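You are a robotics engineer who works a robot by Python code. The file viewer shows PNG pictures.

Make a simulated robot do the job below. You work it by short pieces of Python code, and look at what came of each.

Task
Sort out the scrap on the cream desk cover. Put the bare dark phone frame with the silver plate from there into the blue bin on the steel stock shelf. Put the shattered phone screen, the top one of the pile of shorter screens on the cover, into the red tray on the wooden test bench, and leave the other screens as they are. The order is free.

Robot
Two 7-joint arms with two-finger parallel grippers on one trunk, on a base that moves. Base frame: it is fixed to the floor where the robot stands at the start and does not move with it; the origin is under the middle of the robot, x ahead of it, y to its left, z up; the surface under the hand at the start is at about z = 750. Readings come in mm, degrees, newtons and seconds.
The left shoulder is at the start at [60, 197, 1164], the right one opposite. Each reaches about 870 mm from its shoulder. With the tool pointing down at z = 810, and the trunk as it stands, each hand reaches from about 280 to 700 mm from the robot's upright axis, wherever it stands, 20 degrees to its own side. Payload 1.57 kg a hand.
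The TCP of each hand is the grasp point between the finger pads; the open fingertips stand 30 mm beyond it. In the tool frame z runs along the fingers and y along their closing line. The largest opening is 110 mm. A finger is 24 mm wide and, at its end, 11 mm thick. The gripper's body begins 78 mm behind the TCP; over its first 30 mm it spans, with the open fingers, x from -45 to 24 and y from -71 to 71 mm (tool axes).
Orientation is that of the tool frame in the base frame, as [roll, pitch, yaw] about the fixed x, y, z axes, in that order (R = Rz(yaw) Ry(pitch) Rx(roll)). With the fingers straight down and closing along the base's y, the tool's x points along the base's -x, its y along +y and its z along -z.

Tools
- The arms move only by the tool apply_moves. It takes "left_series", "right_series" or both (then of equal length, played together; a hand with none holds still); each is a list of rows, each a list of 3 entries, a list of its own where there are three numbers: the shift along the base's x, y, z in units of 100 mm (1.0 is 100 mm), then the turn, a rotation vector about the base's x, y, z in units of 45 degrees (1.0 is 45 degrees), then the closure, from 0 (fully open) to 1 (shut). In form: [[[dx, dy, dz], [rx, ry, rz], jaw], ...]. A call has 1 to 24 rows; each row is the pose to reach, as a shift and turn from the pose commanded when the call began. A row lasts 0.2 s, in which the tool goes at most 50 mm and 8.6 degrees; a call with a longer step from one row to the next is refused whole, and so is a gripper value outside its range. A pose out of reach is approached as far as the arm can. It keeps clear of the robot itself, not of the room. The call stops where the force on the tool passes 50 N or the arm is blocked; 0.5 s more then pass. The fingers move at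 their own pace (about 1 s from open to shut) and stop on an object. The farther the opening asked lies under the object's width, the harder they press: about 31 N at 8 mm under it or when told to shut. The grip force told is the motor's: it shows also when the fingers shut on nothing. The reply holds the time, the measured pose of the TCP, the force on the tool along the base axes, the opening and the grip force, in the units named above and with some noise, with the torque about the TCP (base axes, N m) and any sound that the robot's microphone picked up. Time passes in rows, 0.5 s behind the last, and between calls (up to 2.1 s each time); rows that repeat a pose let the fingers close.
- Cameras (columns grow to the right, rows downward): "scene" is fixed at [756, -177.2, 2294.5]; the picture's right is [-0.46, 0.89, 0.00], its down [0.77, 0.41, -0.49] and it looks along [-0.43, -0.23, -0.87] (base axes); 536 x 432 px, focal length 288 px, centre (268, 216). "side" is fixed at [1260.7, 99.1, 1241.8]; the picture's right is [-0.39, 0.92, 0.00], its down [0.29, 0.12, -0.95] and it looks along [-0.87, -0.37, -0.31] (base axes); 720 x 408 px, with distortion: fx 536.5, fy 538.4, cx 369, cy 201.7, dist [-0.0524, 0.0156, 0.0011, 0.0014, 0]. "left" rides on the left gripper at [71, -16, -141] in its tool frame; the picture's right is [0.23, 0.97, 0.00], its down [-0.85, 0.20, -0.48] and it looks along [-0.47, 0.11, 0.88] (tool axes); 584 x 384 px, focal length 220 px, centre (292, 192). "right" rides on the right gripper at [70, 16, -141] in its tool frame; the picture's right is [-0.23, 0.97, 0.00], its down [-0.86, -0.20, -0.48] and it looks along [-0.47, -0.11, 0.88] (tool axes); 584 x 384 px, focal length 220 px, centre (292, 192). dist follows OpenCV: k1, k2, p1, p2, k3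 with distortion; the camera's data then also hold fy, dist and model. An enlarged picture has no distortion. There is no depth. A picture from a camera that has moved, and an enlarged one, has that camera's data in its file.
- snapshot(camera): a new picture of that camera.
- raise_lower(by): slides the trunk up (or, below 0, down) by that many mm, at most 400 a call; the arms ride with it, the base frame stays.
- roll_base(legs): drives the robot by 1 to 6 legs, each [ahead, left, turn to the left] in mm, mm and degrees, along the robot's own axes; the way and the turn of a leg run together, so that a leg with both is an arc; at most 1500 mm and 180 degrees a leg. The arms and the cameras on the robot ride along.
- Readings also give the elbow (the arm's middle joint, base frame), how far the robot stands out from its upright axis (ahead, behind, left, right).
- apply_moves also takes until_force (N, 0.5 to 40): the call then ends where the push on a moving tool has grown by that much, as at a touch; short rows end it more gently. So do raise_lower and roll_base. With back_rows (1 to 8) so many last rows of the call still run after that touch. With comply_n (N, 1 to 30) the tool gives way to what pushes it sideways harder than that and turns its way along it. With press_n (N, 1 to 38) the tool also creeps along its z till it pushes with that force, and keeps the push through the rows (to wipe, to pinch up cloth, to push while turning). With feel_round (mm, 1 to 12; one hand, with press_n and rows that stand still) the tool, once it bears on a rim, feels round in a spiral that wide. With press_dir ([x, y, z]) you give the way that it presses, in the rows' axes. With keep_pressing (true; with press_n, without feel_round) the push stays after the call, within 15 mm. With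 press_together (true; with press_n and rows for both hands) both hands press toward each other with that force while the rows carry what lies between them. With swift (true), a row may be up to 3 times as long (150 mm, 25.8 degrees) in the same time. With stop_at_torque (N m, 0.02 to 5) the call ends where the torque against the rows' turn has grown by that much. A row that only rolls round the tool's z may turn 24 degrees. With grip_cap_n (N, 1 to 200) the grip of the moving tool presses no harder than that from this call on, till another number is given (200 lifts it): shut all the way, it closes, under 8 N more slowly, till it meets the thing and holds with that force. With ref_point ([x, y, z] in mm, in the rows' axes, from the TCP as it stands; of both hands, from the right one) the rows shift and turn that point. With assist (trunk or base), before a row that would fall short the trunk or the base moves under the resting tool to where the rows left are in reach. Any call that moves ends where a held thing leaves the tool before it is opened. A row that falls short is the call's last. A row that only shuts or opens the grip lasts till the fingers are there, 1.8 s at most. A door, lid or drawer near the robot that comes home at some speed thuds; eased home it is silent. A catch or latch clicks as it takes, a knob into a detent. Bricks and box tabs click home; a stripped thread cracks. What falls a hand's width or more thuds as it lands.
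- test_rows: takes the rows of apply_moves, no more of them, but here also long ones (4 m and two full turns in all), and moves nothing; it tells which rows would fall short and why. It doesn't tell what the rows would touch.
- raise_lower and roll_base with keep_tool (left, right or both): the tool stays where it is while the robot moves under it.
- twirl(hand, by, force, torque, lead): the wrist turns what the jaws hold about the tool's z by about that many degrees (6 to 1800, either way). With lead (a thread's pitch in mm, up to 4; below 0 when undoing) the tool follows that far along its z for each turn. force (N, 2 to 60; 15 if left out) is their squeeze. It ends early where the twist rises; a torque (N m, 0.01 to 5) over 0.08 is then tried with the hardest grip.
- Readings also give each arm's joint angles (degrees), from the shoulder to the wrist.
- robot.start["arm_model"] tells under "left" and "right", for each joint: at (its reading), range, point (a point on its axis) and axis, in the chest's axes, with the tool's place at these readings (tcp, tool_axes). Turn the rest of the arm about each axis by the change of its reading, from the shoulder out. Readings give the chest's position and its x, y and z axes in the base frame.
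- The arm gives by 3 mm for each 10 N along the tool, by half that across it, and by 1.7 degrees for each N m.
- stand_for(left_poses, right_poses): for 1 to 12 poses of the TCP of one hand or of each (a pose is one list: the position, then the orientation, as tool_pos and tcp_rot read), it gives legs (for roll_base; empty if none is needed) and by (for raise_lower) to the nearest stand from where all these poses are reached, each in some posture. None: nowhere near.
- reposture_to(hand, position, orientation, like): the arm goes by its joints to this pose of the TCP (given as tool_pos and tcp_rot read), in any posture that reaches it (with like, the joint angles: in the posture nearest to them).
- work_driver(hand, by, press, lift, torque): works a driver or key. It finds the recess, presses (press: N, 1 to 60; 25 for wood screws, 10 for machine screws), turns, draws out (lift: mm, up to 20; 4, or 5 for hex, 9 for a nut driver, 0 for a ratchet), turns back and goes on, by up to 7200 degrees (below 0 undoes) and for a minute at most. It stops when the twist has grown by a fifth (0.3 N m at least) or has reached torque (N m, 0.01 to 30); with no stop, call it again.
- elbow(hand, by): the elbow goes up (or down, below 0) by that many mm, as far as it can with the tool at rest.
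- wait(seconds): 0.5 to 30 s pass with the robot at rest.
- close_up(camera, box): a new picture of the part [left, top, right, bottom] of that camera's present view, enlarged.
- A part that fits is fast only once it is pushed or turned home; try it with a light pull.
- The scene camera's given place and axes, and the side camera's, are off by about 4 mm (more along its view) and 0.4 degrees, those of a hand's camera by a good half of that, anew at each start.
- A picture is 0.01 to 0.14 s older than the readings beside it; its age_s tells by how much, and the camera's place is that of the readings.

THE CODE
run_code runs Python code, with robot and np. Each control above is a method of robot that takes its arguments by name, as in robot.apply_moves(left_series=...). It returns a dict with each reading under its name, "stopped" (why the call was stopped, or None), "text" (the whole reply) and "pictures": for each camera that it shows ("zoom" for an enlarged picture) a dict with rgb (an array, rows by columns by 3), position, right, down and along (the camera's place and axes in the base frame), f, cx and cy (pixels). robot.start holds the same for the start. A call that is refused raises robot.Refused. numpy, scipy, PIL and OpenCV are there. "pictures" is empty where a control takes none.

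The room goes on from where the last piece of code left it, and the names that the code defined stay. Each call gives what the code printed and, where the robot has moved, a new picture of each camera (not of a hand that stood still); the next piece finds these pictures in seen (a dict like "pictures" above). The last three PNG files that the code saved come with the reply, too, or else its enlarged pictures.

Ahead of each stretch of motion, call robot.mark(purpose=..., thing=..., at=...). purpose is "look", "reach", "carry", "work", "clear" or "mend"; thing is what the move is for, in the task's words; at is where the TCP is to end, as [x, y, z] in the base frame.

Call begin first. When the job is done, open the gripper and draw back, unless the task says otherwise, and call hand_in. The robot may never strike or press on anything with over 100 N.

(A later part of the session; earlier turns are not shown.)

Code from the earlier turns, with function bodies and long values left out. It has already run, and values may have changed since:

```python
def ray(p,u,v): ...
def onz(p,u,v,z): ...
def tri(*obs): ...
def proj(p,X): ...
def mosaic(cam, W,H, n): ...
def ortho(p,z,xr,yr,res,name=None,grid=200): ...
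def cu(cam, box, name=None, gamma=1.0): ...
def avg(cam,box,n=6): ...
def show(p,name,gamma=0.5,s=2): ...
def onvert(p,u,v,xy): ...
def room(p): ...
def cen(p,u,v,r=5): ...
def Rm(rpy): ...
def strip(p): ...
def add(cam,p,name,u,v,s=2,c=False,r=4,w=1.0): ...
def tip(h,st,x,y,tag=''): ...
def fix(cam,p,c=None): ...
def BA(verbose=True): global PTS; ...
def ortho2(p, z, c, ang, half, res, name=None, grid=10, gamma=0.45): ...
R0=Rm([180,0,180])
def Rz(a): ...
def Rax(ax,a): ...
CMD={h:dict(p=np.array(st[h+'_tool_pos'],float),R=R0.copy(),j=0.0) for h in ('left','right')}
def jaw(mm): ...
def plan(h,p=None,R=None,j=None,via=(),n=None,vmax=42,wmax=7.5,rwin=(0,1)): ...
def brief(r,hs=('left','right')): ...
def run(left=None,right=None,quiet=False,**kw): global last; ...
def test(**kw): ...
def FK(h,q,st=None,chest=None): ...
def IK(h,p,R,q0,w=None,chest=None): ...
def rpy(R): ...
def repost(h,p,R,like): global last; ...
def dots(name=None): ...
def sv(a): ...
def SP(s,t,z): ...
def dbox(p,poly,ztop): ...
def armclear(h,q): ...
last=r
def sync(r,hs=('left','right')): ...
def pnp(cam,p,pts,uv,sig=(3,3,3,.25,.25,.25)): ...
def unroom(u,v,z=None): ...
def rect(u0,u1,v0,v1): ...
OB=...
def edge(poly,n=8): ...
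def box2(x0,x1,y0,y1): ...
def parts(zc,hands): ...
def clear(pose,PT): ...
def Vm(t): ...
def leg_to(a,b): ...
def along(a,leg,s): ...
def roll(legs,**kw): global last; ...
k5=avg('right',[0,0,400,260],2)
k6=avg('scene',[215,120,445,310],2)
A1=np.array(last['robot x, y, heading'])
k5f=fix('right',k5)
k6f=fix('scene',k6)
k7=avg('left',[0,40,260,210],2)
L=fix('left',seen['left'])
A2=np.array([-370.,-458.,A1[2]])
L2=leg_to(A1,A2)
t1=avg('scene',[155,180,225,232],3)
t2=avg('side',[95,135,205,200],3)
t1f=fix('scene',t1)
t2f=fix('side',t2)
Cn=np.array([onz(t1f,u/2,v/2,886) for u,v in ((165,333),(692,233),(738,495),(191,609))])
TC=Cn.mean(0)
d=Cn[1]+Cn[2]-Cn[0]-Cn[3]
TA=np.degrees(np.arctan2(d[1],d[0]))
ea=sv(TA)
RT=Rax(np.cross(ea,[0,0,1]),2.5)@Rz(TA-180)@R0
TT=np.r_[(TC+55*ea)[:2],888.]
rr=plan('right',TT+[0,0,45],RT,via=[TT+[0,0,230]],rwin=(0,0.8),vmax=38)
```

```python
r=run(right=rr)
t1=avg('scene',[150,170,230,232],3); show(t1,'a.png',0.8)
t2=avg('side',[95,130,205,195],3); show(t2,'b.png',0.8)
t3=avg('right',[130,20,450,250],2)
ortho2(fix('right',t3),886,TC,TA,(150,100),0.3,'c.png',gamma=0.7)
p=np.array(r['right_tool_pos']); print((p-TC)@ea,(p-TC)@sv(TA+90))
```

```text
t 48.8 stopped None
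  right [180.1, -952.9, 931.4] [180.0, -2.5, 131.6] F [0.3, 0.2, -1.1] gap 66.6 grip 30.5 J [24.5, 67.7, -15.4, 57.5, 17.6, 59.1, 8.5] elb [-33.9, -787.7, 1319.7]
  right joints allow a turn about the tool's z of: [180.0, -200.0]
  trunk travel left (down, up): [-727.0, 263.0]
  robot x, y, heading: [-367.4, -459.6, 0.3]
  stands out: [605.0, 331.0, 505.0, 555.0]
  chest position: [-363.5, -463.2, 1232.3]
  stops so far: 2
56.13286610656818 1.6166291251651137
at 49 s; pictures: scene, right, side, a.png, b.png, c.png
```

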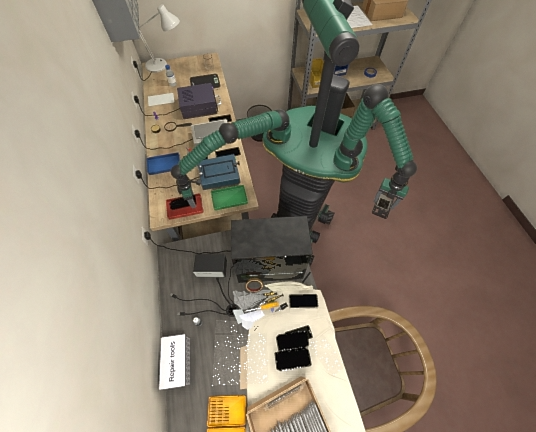

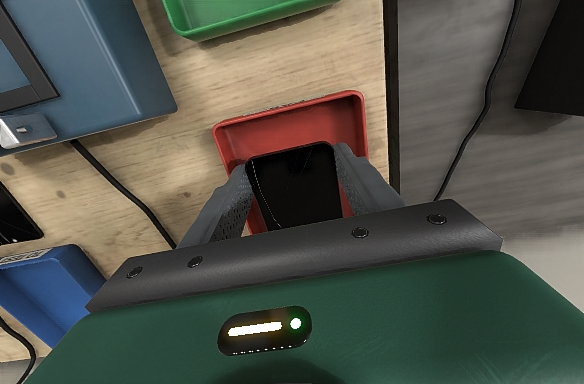

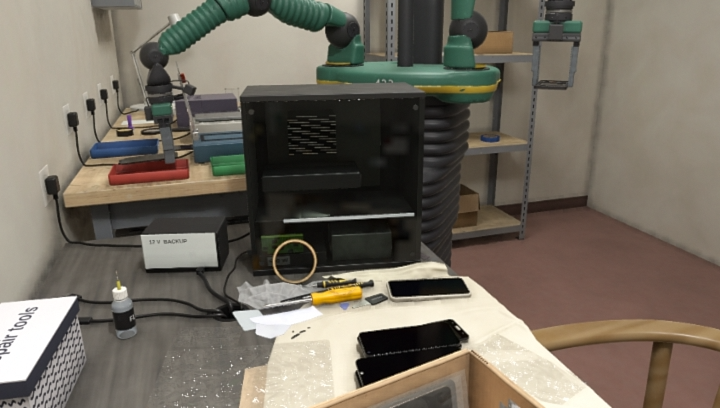

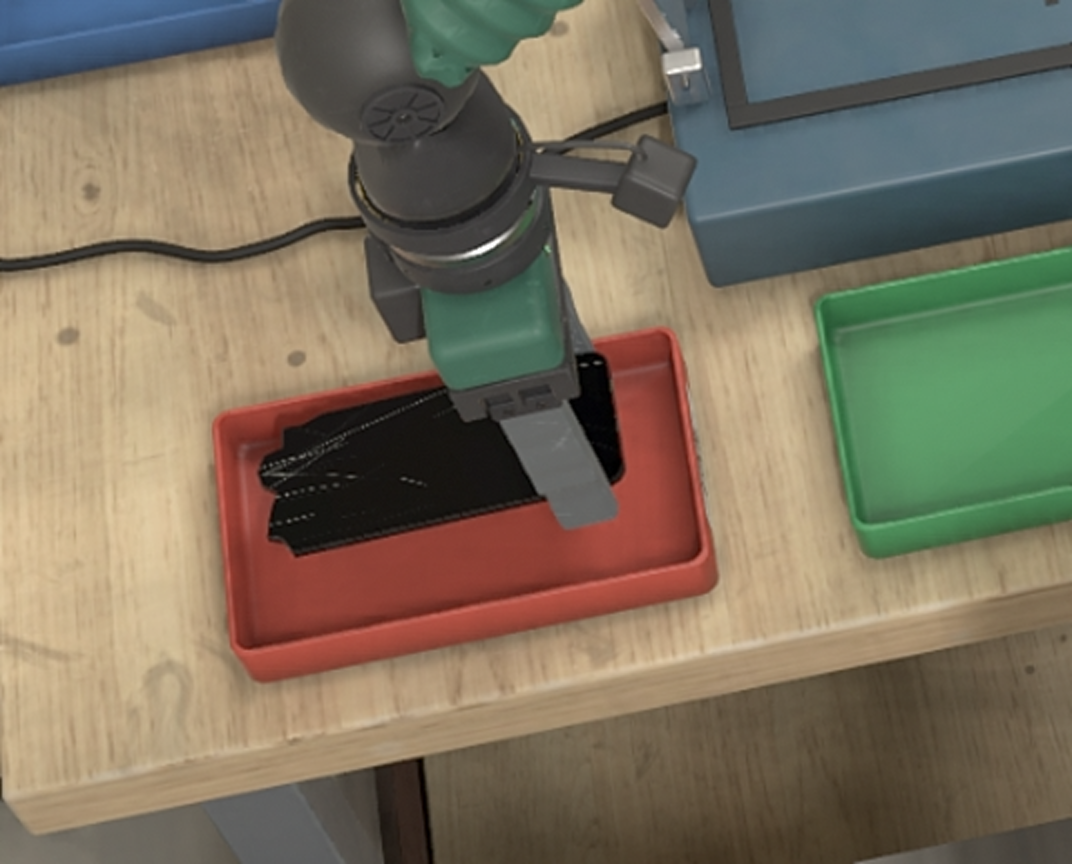

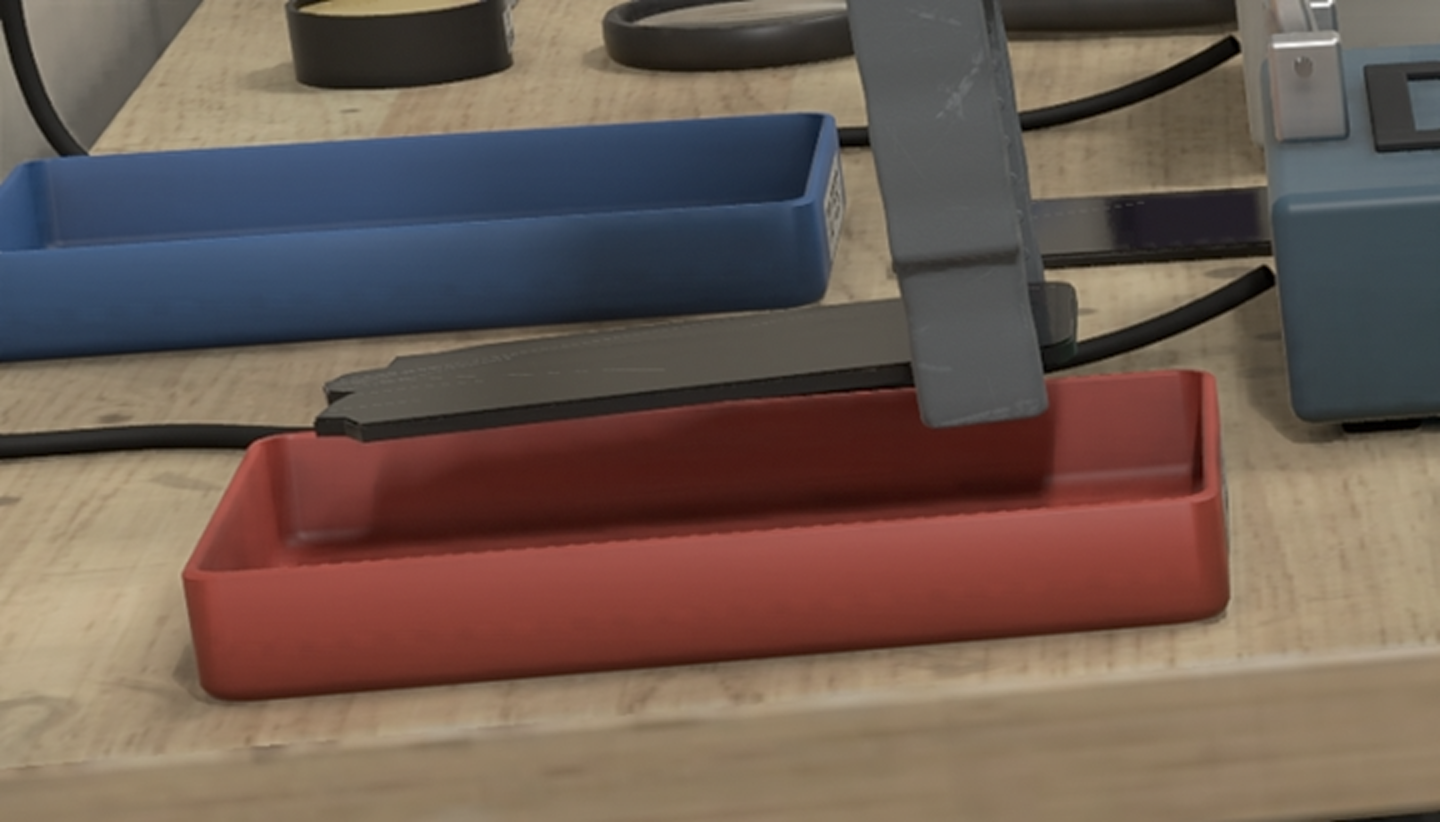

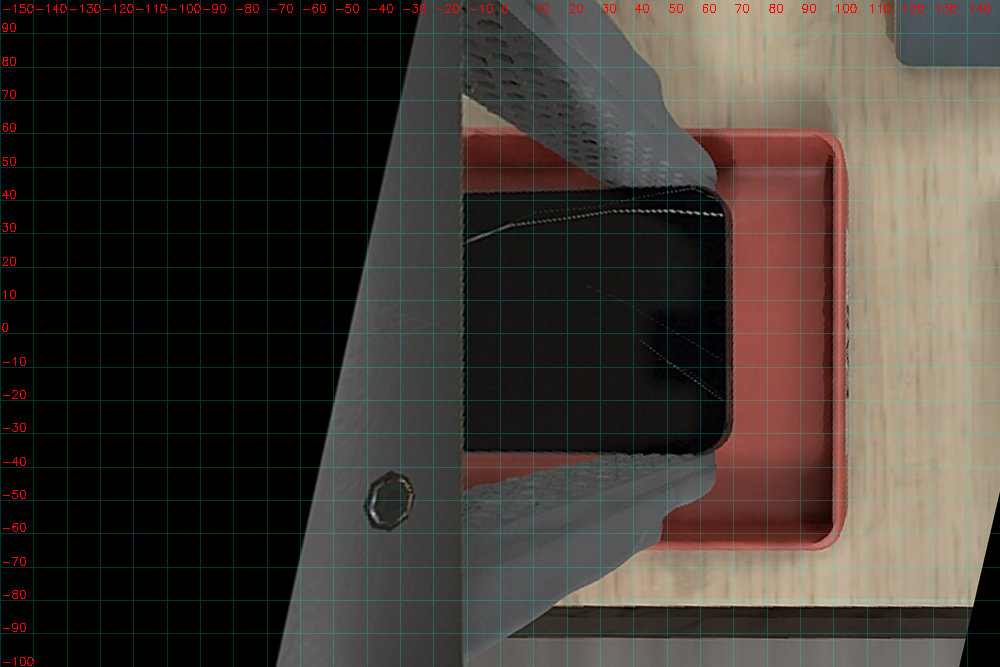

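```python
sh=-2.8*sv(TA+90)
zs=[5,10,15,20,25,30,34,37,39.5,42,44,46,48,50,52]
rr=[[((sh*min(1,(i+1)/3)+[0,0,-z])/100).tolist(),[0,0,0],1.0] for i,z in enumerate(zs)]
r=run(right=rr,until_force=2.5)
show(avg('scene',[150,170,230,232],2),'a.png',0.8); show(avg('side',[95,130,205,195],2),'b.png',0.8)
```

```text
t 51.3 stopped stopped in row 10 (right hand): the force on the tool changed by as much as was asked; the commanded pose now lies on the row's line, as far along as the tool got
  right [183.0, -952.1, 894.5] [-179.9, -2.6, 131.5] F [0.4, -0.2, -1.4] gap 66.6 grip 31.0 J [24.8, 72.9, -14.8, 54.2, 17.9, 57.1, 9.1] elb [-28.8, -794.1, 1293.5]
  right joints allow a turn about the tool's z of: [180.0, -200.0]
  trunk travel left (down, up): [-727.0, 263.0]
  robot x, y, heading: [-367.4, -459.7, 0.3]
  stands out: [608.0, 331.0, 505.0, 553.0]
  chest position: [-363.5, -463.1, 1232.3]
  stops so far: 2
  stopped in row 10 (right hand): the force on the tool changed by as much as was asked; the commanded pose now lies on the row's line, as far along as the tool got
at 51 s; pictures: scene, right, side, a.png, b.png
```

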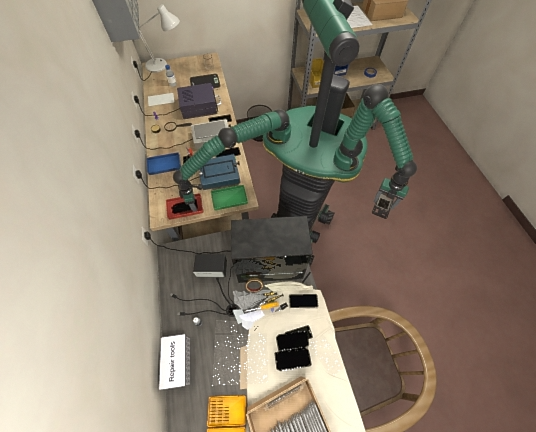

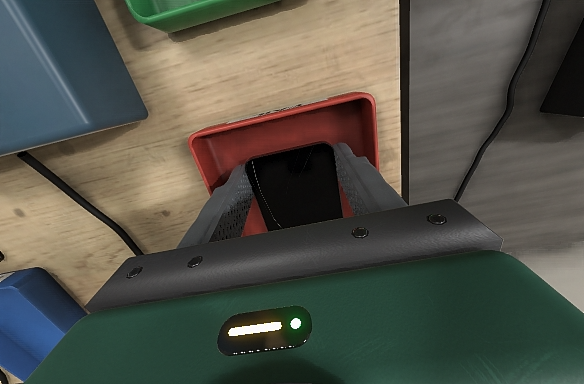

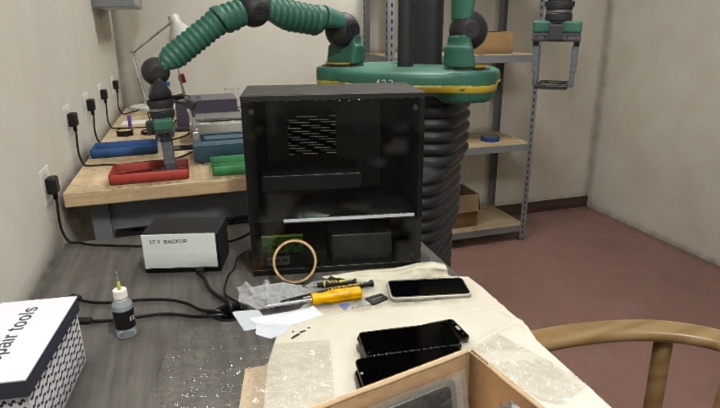

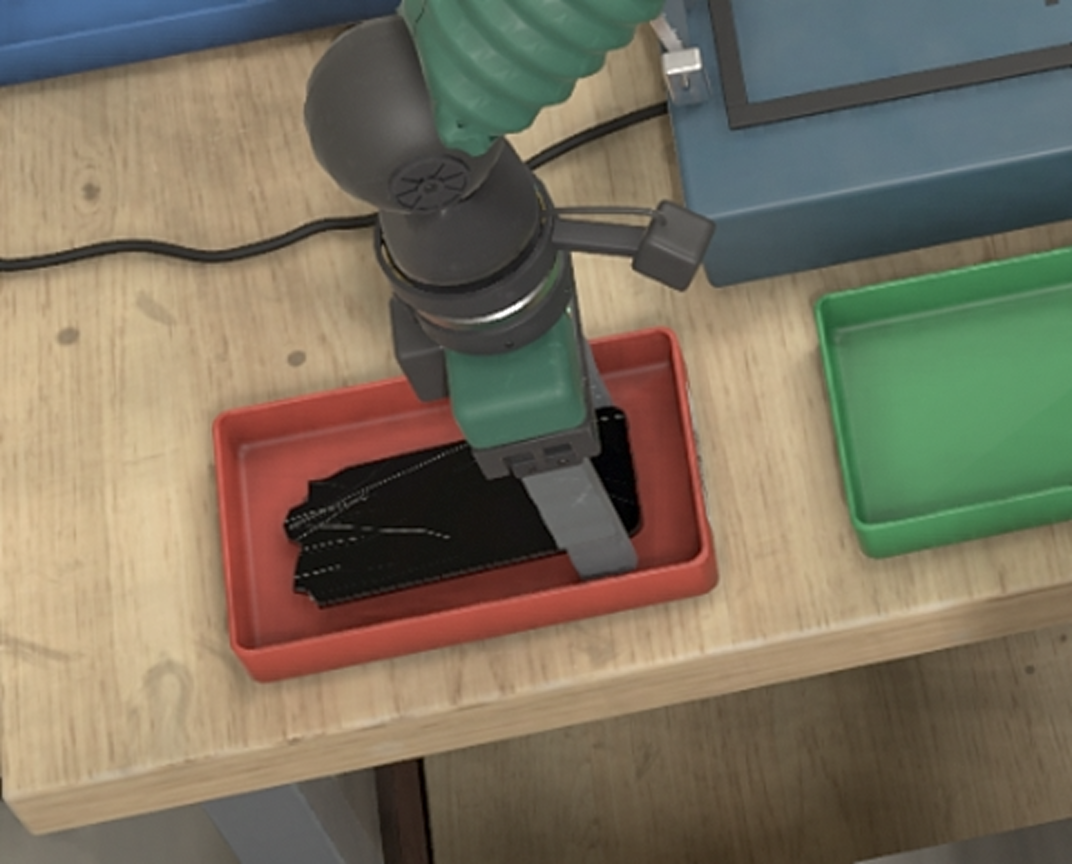

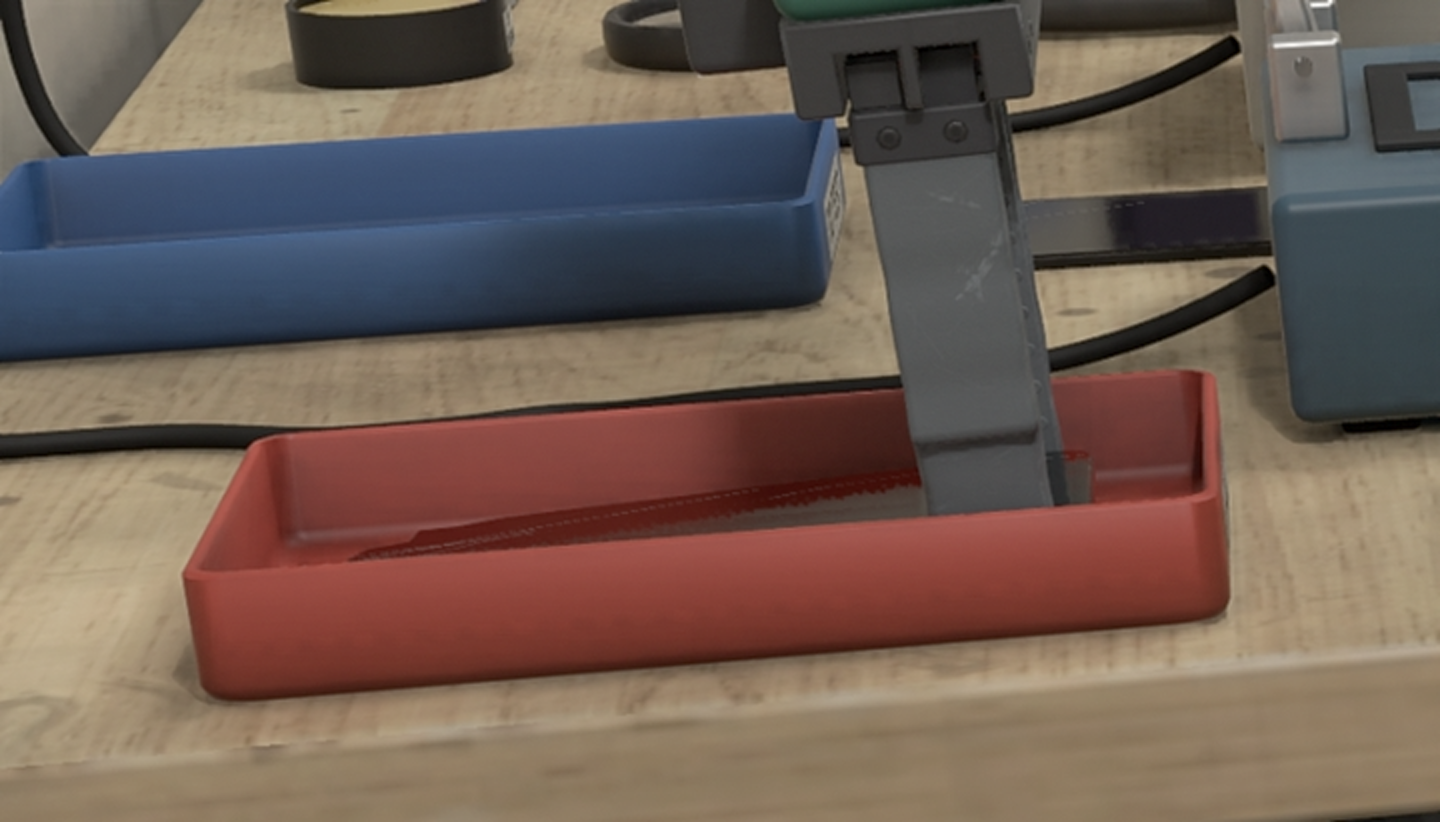

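```python
A=np.array(last['robot x, y, heading'])
RST=np.r_[A[:2]+Rz(A[2])[:2,:2]@[205,-420],1130.]
robot.mark(purpose='clear',thing='shattered phone screen',at=RST.tolist())
r=run(right=[[[0,0,0],[0,0,0],jaw(79)]])
c=CMD['right']['p']
rr=plan('right',RST,Rz(TA-180)@R0,via=[c+[0,0,130],[90,-850,1130]],rwin=(0.2,1),vmax=42)
print(len(rr),test(right=rr))
lev=np.array([[-2.5,-1061,1126],[10.6,-1035,1104],[-10,-1020,1030],[-20,-1000,950]])
print([round(min(np.linalg.norm((c+100*np.array(x[0]))[:2]-l[:2]) for l in lev)) for x in rr])
```

```text
t 52.5 stopped None
  right [183.1, -949.6, 895.0] [-179.9, -2.6, 131.5] F [-0.7, 0.3, 0.2] gap 78.5 grip 0.0 J [24.7, 72.7, -14.8, 54.5, 17.9, 57.0, 9.1] elb [-28.8, -793.7, 1292.0]
  right joints allow a turn about the tool's z of: [180.0, -200.0]
  trunk travel left (down, up): [-727.0, 263.0]
  robot x, y, heading: [-367.4, -459.7, 0.3]
  stands out: [608.0, 331.0, 505.0, 552.0]
  chest position: [-363.6, -463.1, 1232.3]
  stops so far: 2
17 every row is in reach
[191, 191, 191, 189, 187, 184, 184, 175, 158, 142, 133, 133, 144, 159, 173, 182, 185]
at 52 s; pictures: scene, right, side
```

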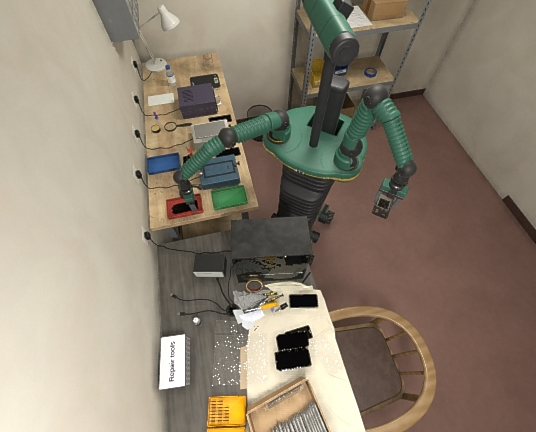

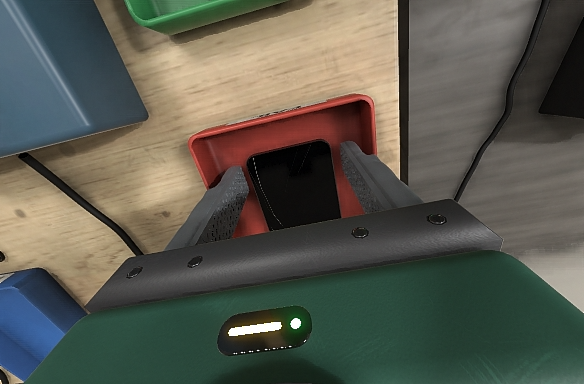

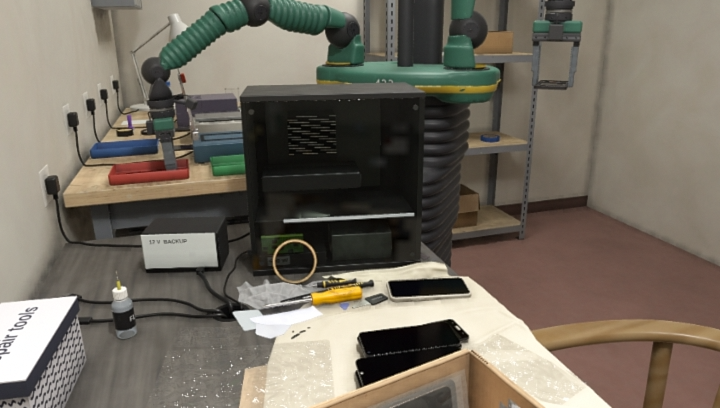

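```python
RST=np.r_[A[:2]+Rz(A[2])[:2,:2]@[215,-430],1150.]
robot.mark(purpose='clear',thing='shattered phone screen',at=RST.tolist())
rr=plan('right',RST,Rz(TA-180)@R0,via=[c+[0,0,110],[110,-800,1150]],rwin=(0.2,1),vmax=44)
print(len(rr),test(right=rr))
for x in rr[2:14]: print(room(c+100*np.array(x[0])))
r=run(right=rr)
show(avg('scene',[135,130,275,250],2),'a.png',0.8)
OB['desk']=(rect(-342,1200,-1100,-265),755)
def parts2():
    P=parts(1232,{'left':(box2(110,295,385,515),1098),'right':(edge([(215+85*np.cos(a),-430+85*np.sin(a)) for a in np.arange(8)*np.pi/4],1),1118)})
    P['base']=(box2(-313,293,-238,238),0); return P
PT=parts2()
OB['desk']=(rect(-342,1200,-1100,-380),755); OB['bench']=(rect(-1955,-398,-1100,-520),890)
A=np.array(last['robot x, y, heading']); B=np.r_[unroom(-1235,790),-139.]
print(clear(A,PT)[:3],clear(B,PT)[:3])
res=[]
for u in range(-1000,-600,100):
  for v in range(300,900,100):
    for h in (-60,-80,-100,-120,-139):
        M=np.r_[unroom(u,v),h]; l1=leg_to(A,M); l2=leg_to(M,B)
        cl=min([clear(along(A,l1,s),PT)[0] for s in np.linspace(0.1,1,10)]+[clear(along(M,l2,s),PT)[0] for s in np.linspace(0.1,0.9,7)])
        res.append((round(np.hypot(*l1[:2])+np.hypot(*l2[:2])),cl,u,v,h))
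for x in sorted([x for x in res if x[1][0]>=55])[:12]: print(x)
```

```text
17 every row is in reach
[-485.5 -835.   939.1]
[-483.3 -826.8  972.8]
[-478.8 -810.4 1011.1]
[-472.4 -787.3 1045.8]
[-464.6 -758.7 1075.9]
[-465.5 -726.  1101.9]
[-485.3 -694.3 1121. ]
[-515.2 -667.1 1133.1]
[-549.5 -643.6 1140.7]
[-586.  -622.8 1145.4]
[-623.4 -604.  1148.2]
[-655.1 -589.6 1149.5]
t 56.8 stopped None
  right [-151.6, -885.9, 1150.8] [179.8, -0.2, 131.4] F [-0.4, -0.1, 0.0] gap 78.5 grip 0.2 J [21.1, -7.6, -33.0, 131.7, -4.8, 54.9, -2.1] elb [-320.9, -676.4, 1545.3]
  right joints allow a turn about the tool's z of: [180.0, -180.0]
  trunk travel left (down, up): [-727.0, 263.0]
  robot x, y, heading: [-367.4, -459.7, 0.3]
  stands out: [324.0, 331.0, 505.0, 479.0]
  chest position: [-365.7, -463.1, 1231.3]
  stops so far: 2
[(43, 'base', 'bench'), (60, 'base', 'press'), (65, 'base', 'desk')] [(50, 'left', 'shelf'), (52, 'base', 'shelf'), (67, 'base', 'shelf')]
(1453, (63, 'right', 'shelf'), -700, 700, -80)
(1468, (57, 'right', 'shelf'), -800, 800, -80)
(1482, (62, 'base', 'press'), -700, 700, -100)
(1507, (62, 'base', 'press'), -800, 800, -100)
(1553, (75, 'right', 'shelf'), -700, 800, -80)
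(1588, (70, 'base', 'press'), -700, 800, -100)
(1644, (59, 'base', 'press'), -700, 800, -120)
at 57 s; pictures: scene, right, side, a.png
```

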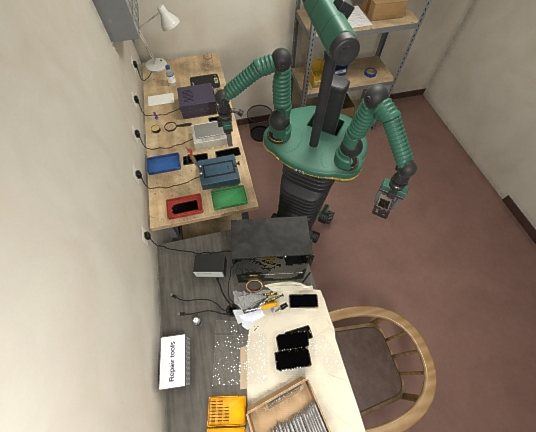

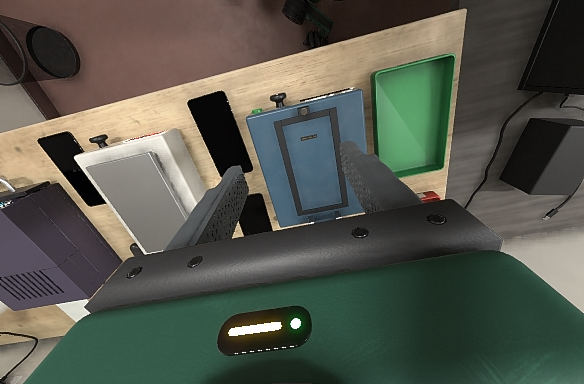

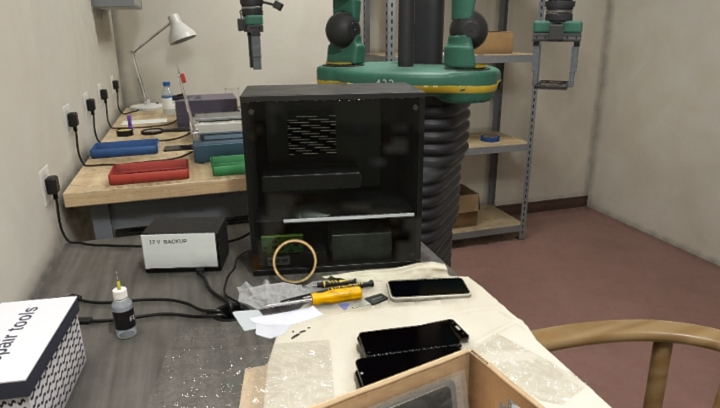

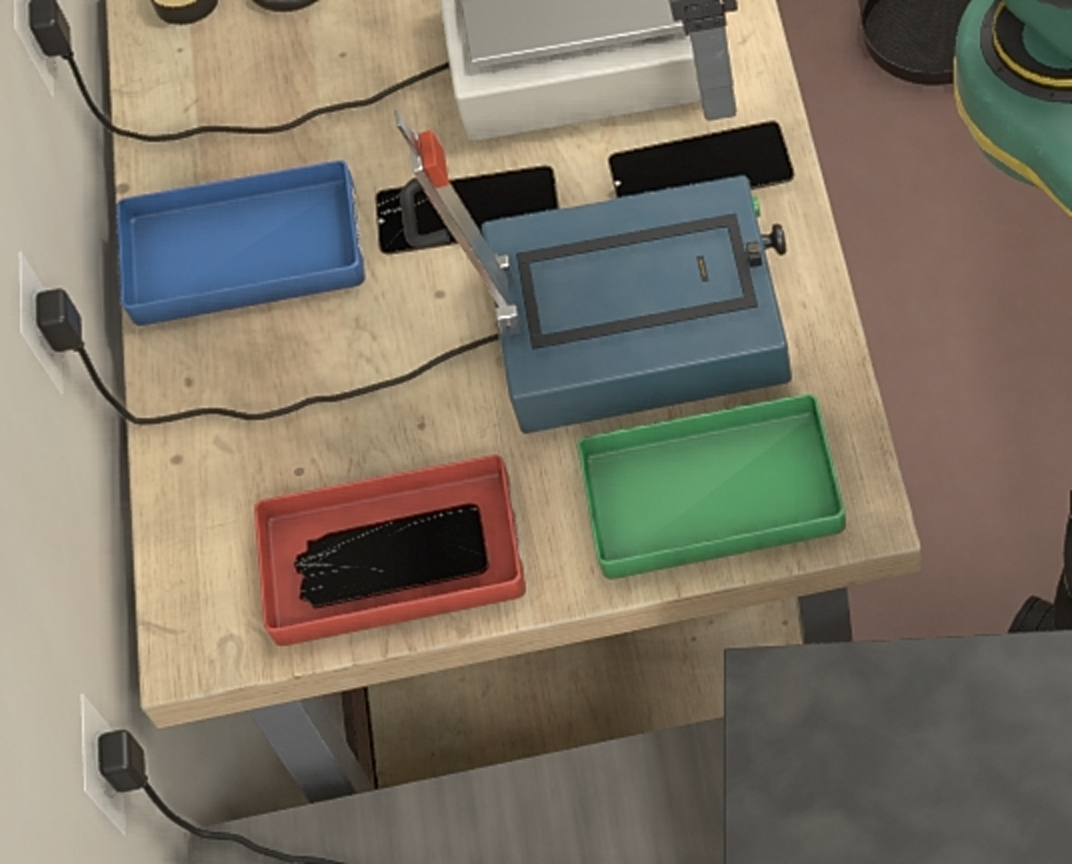

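```python
BC=unroom(-1872,572,632.)
robot.mark(purpose='carry',thing='bare dark phone frame with the silver plate',at=BC.tolist())
M=np.r_[unroom(-700,790),-100.]
r=roll([leg_to(A,M)])
def beamclear(P):
    out=[]
    for a,b,r0,r1 in ((P[1],P[3],55,58),(P[3],P[5],58,50)):
        for t in np.linspace(0,1,21):
            q=room(a+(b-a)*t); du=q[0]+1580; dz=1048-q[2]
            out.append((np.hypot(max(du,0),max(dz,0)) if max(du,dz)>0 else max(du,dz))-(r0+(r1-r0)*t))
    return min(out)
RB=Rz(-139+4.3)@R0
for zc in (830,760,700,660):
    ch=(np.r_[B[:2],zc],Rz(B[2]))
    for j3 in (0,35):
        o=[]
        for u,z in ((-1550,715),(-1620,715),(-1700,715),(-1780,715),(-1850,712),(-1865,635)):
            qq,e=IK('left',unroom(u,575,z),RB,[10,30,j3,70,0,70,0],w=[.001,.001,1,.001,.001,.001,.001],chest=ch)
            o.append((round(beamclear(FK('left',qq,chest=ch)[2])),round(qq[3]),round(qq[5]),round(e)))
        print(zc,j3,o)
```

```text
t 62.3 stopped None
  left [-638.7, -153.2, 1129.1] [179.9, 0.0, 79.7] F [1.1, -0.4, -1.0] gap 73.8 grip 30.9 J [110.1, -1.2, 50.3, 130.3, 1.1, 50.3, -60.7] elb [-840.0, 14.5, 1542.2]
  right [-1498.9, -1.8, 1150.4] [179.9, -0.1, 30.8] F [0.2, -0.7, 0.5] gap 78.5 grip 0.0 J [21.1, -7.5, -33.0, 131.7, -4.8, 54.8, -2.1] elb [-1259.1, 128.4, 1545.2]
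  trunk travel left (down, up): [-727.0, 263.0]
  robot x, y, heading: [-1044.8, 133.7, -99.7]
  stands out: [325.0, 327.0, 506.0, 479.0]
  chest position: [-1044.5, 133.1, 1230.8]
  stops so far: 2
  cut short: leg 1
830 0 [(39, 138, 47, 0), (0, 125, 49, 0), (-34, 107, 54, 0), (-46, 85, 62, 0), (-19, 61, 72, 0), (15, 59, 65, 0)]
830 35 [(39, 138, 47, 0), (0, 125, 49, 0), (-32, 107, 55, 0), (-38, 85, 65, 0), (-7, 61, 75, 0), (31, 59, 69, 0)]
760 0 [(45, 130, 62, 0), (18, 118, 62, 0), (-5, 100, 66, 0), (-4, 78, 73, 0), (37, 51, 84, 0), (65, 54, 74, 0)]
760 35 [(45, 130, 63, 0), (18, 118, 62, 0), (-3, 100, 66, 0), (2, 78, 75, 0), (43, 51, 86, 0), (78, 54, 78, 0)]
700 0 [(45, 122, 74, 0), (30, 109, 73, 0), (21, 92, 76, 0), (34, 69, 83, 0), (43, 35, 97, 0), (117, 46, 84, 0)]
700 35 [(44, 121, 75, 4), (30, 109, 73, 0), (22, 92, 77, 0), (39, 69, 85, 0), (43, 35, 99, 0), (120, 46, 87, 0)]
660 0 [(45, 115, 81, 0), (37, 103, 81, 0), (37, 85, 83, 0), (40, 61, 91, 0), (45, 13, 111, 4), (120, 36, 93, 0)]
660 35 [(43, 114, 83, 6), (37, 103, 81, 0), (38, 85, 84, 0), (40, 61, 93, 0), (45, 13, 112, 4), (120, 36, 95, 0)]
at 62 s; pictures: scene, right, left, side
```

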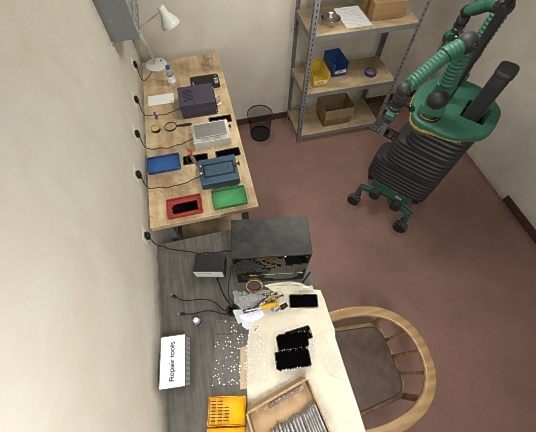

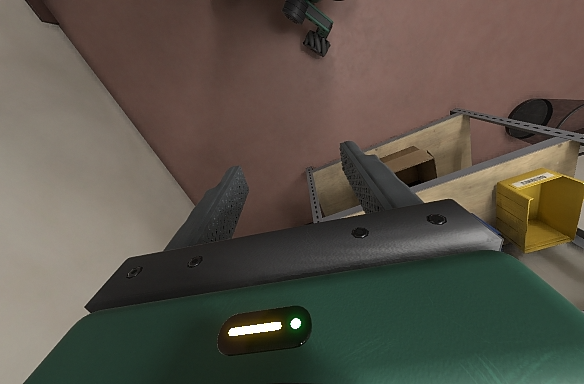

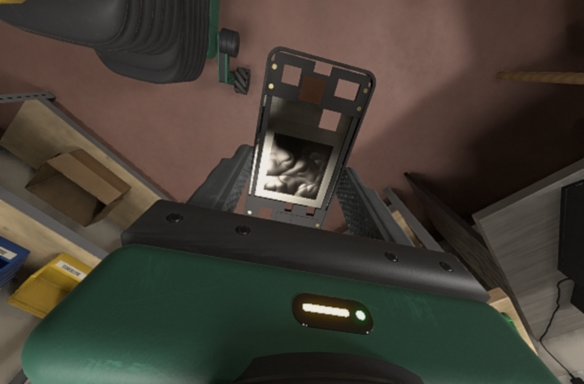

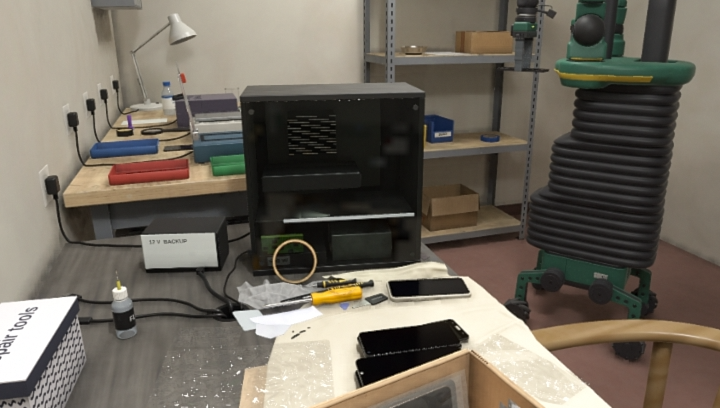

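```python
print(r['text'][-300:])
r=robot.raise_lower(by=-400); last=r; sync(r); brief(r)
if not r['stopped']:
    r=robot.raise_lower(by=-135,keep_tool='left'); last=r; sync(r); brief(r)
```

```text
2]
trunk travel left (down, up): [-727.0, 263.0]
robot x, y, heading: [-1044.8, 133.7, -99.7]
stands out: [325.0, 327.0, 506.0, 479.0]
chest position: [-1044.5, 133.1, 1230.8]
chest axes: [[-0.1757, -0.9844, -0.001], [0.9844, -0.1757, -0.0003], [0.0001, -0.001, 1.0]]
stops so far: 2
cut short: leg 1
t 67.7 stopped None
  left [-638.7, -150.8, 731.2] [179.8, 0.0, 79.7] F [-0.6, 0.4, -0.6] gap 73.8 grip 31.6 J [105.3, -1.3, 45.5, 130.3, 1.1, 50.4, -60.7] elb [-842.8, 15.0, 1142.7]
  right [-1499.3, -1.8, 750.9] [179.9, -0.1, 30.8] F [0.1, 0.1, -0.2] gap 78.5 grip 0.1 J [20.5, -7.5, -33.5, 131.6, -4.9, 54.8, -2.0] elb [-1261.2, 129.5, 1144.3]
  trunk travel left (down, up): [-327.0, 663.0]
  robot x, y, heading: [-1044.8, 133.5, -99.7]
  stands out: [325.0, 327.0, 505.0, 480.0]
  chest position: [-1043.8, 133.5, 831.7]
  stops so far: 2
t 69.6 stopped None
  left [-638.5, -151.1, 730.9] [179.8, 0.0, 79.7] F [-0.3, 0.3, -1.0] gap 73.8 grip 30.7 J [110.4, -11.2, 45.6, 121.1, 8.6, 66.8, -69.0] elb [-891.0, 9.4, 1064.0]
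  right [-1500.0, -2.0, 672.5] [179.8, -0.1, 30.9] F [0.6, 0.3, -0.3] gap 78.5 grip 0.1 J [21.3, -7.5, -32.8, 131.7, -4.8, 54.8, -2.2] elb [-1256.0, 127.8, 1063.3]
  left hand out of reach, approached as far as the arm can: row 1
  trunk travel left (down, up): [-248.0, 742.0]
  robot x, y, heading: [-1044.8, 133.5, -99.7]
  stands out: [325.0, 327.0, 505.0, 480.0]
  chest position: [-1045.1, 133.9, 752.8]
  stops so far: 2
at 70 s; pictures: scene, right, left, side
```

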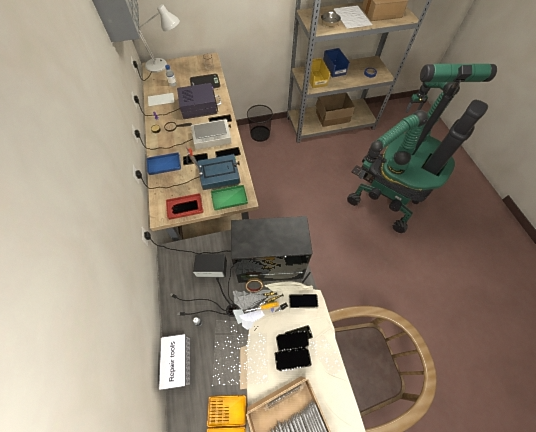

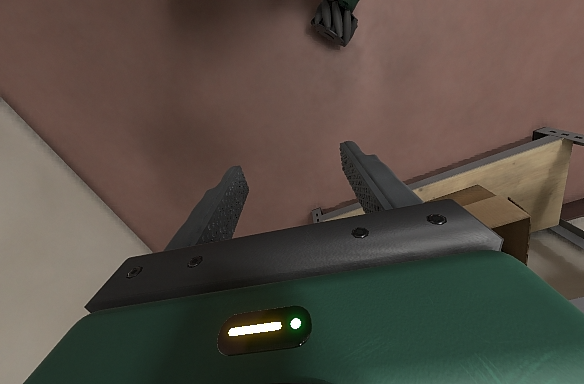

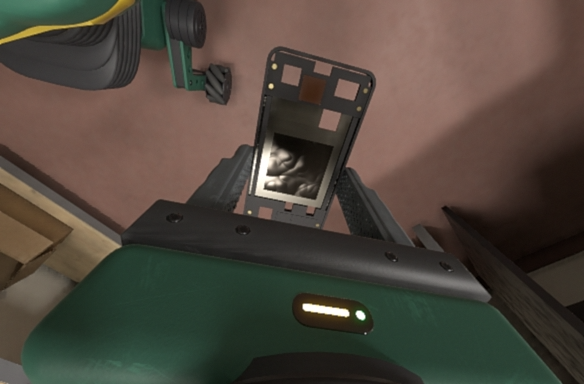

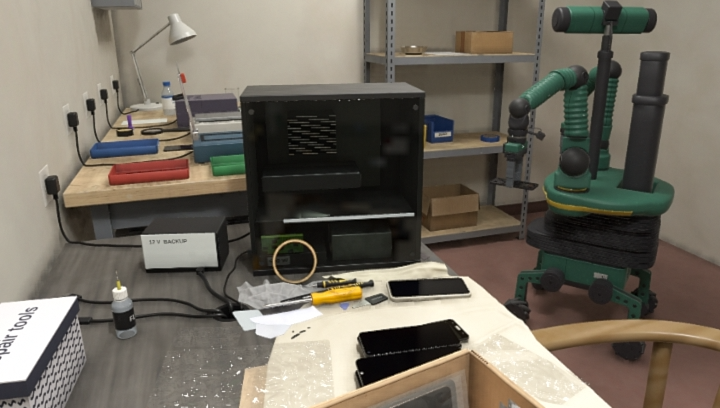

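```python
zb2=avg('side',[395,95,505,158],3); show(zb2,'a.png',0.7)
zb3=avg('side',[355,20,555,135],3); show(zb3,'b.png',0.7)
r=robot.raise_lower(by=-60); last=r; sync(r); brief(r)
A=np.array(last['robot x, y, heading']); B=np.r_[unroom(-1245,790),-139.]
l2=leg_to(A,B); print(l2,[clear(along(A,l2,s),PT)[0] for s in np.linspace(0.1,1,10)])
r=roll([l2])
print(room(np.array(r['robot x, y, heading'])),room(np.array(r['left_tool_pos'])))
```

```text
t 70.9 stopped None
  left [-637.6, -151.8, 671.2] [179.8, 0.0, 79.7] F [0.6, -0.4, -0.7] gap 73.8 grip 31.3 J [110.3, -11.1, 45.5, 121.0, 8.5, 66.8, -68.9] elb [-893.0, 7.9, 1002.0]
  right [-1499.8, -2.4, 611.7] [179.8, 0.0, 30.8] F [-0.2, -1.6, -0.2] gap 78.5 grip 0.0 J [21.2, -7.6, -32.8, 131.6, -4.8, 54.9, -2.1] elb [-1260.2, 125.5, 1004.4]
  trunk travel left (down, up): [-188.0, 802.0]
  robot x, y, heading: [-1044.8, 133.5, -99.7]
  stands out: [325.0, 327.0, 506.0, 480.0]
  chest position: [-1044.0, 133.4, 692.3]
  stops so far: 2
[521.2615136411142, -190.2362259338659, -39.3] [(318, 'right', 'shelf'), (282, 'right', 'shelf'), (247, 'right', 'shelf'), (214, 'right', 'shelf'), (180, 'right', 'shelf'), (146, 'right', 'shelf'), (121, 'right', 'shelf'), (111, 'right', 'shelf'), (79, 'base', 'shelf'), (40, 'left', 'shelf')]
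t 75.1 stopped None
  left [-1327.6, -694.1, 669.4] [179.9, 0.0, 40.3] F [0.6, -0.8, -0.2] gap 73.8 grip 31.1 J [96.1, -9.1, 33.3, 121.2, 5.4, 66.4, -65.5] elb [-1403.1, -403.0, 1004.1]
  right [-1897.8, -30.2, 610.2] [179.8, -0.1, -8.5] F [0.4, 0.5, 0.2] gap 78.5 grip 0.1 J [21.2, -7.4, -32.9, 131.7, -4.7, 54.7, -2.2] elb [-1627.0, -80.9, 1005.7]
  trunk travel left (down, up): [-188.0, 802.0]
  robot x, y, heading: [-1459.5, -215.3, -139.5]
  stands out: [322.0, 315.0, 505.0, 480.0]
  chest position: [-1460.6, -216.0, 690.5]
  stops so far: 2
[-1242.7   795.   -139.5] [-1457.3   347.1   669.4]
at 75 s; pictures: scene, right, left, side, a.png, b.png
```

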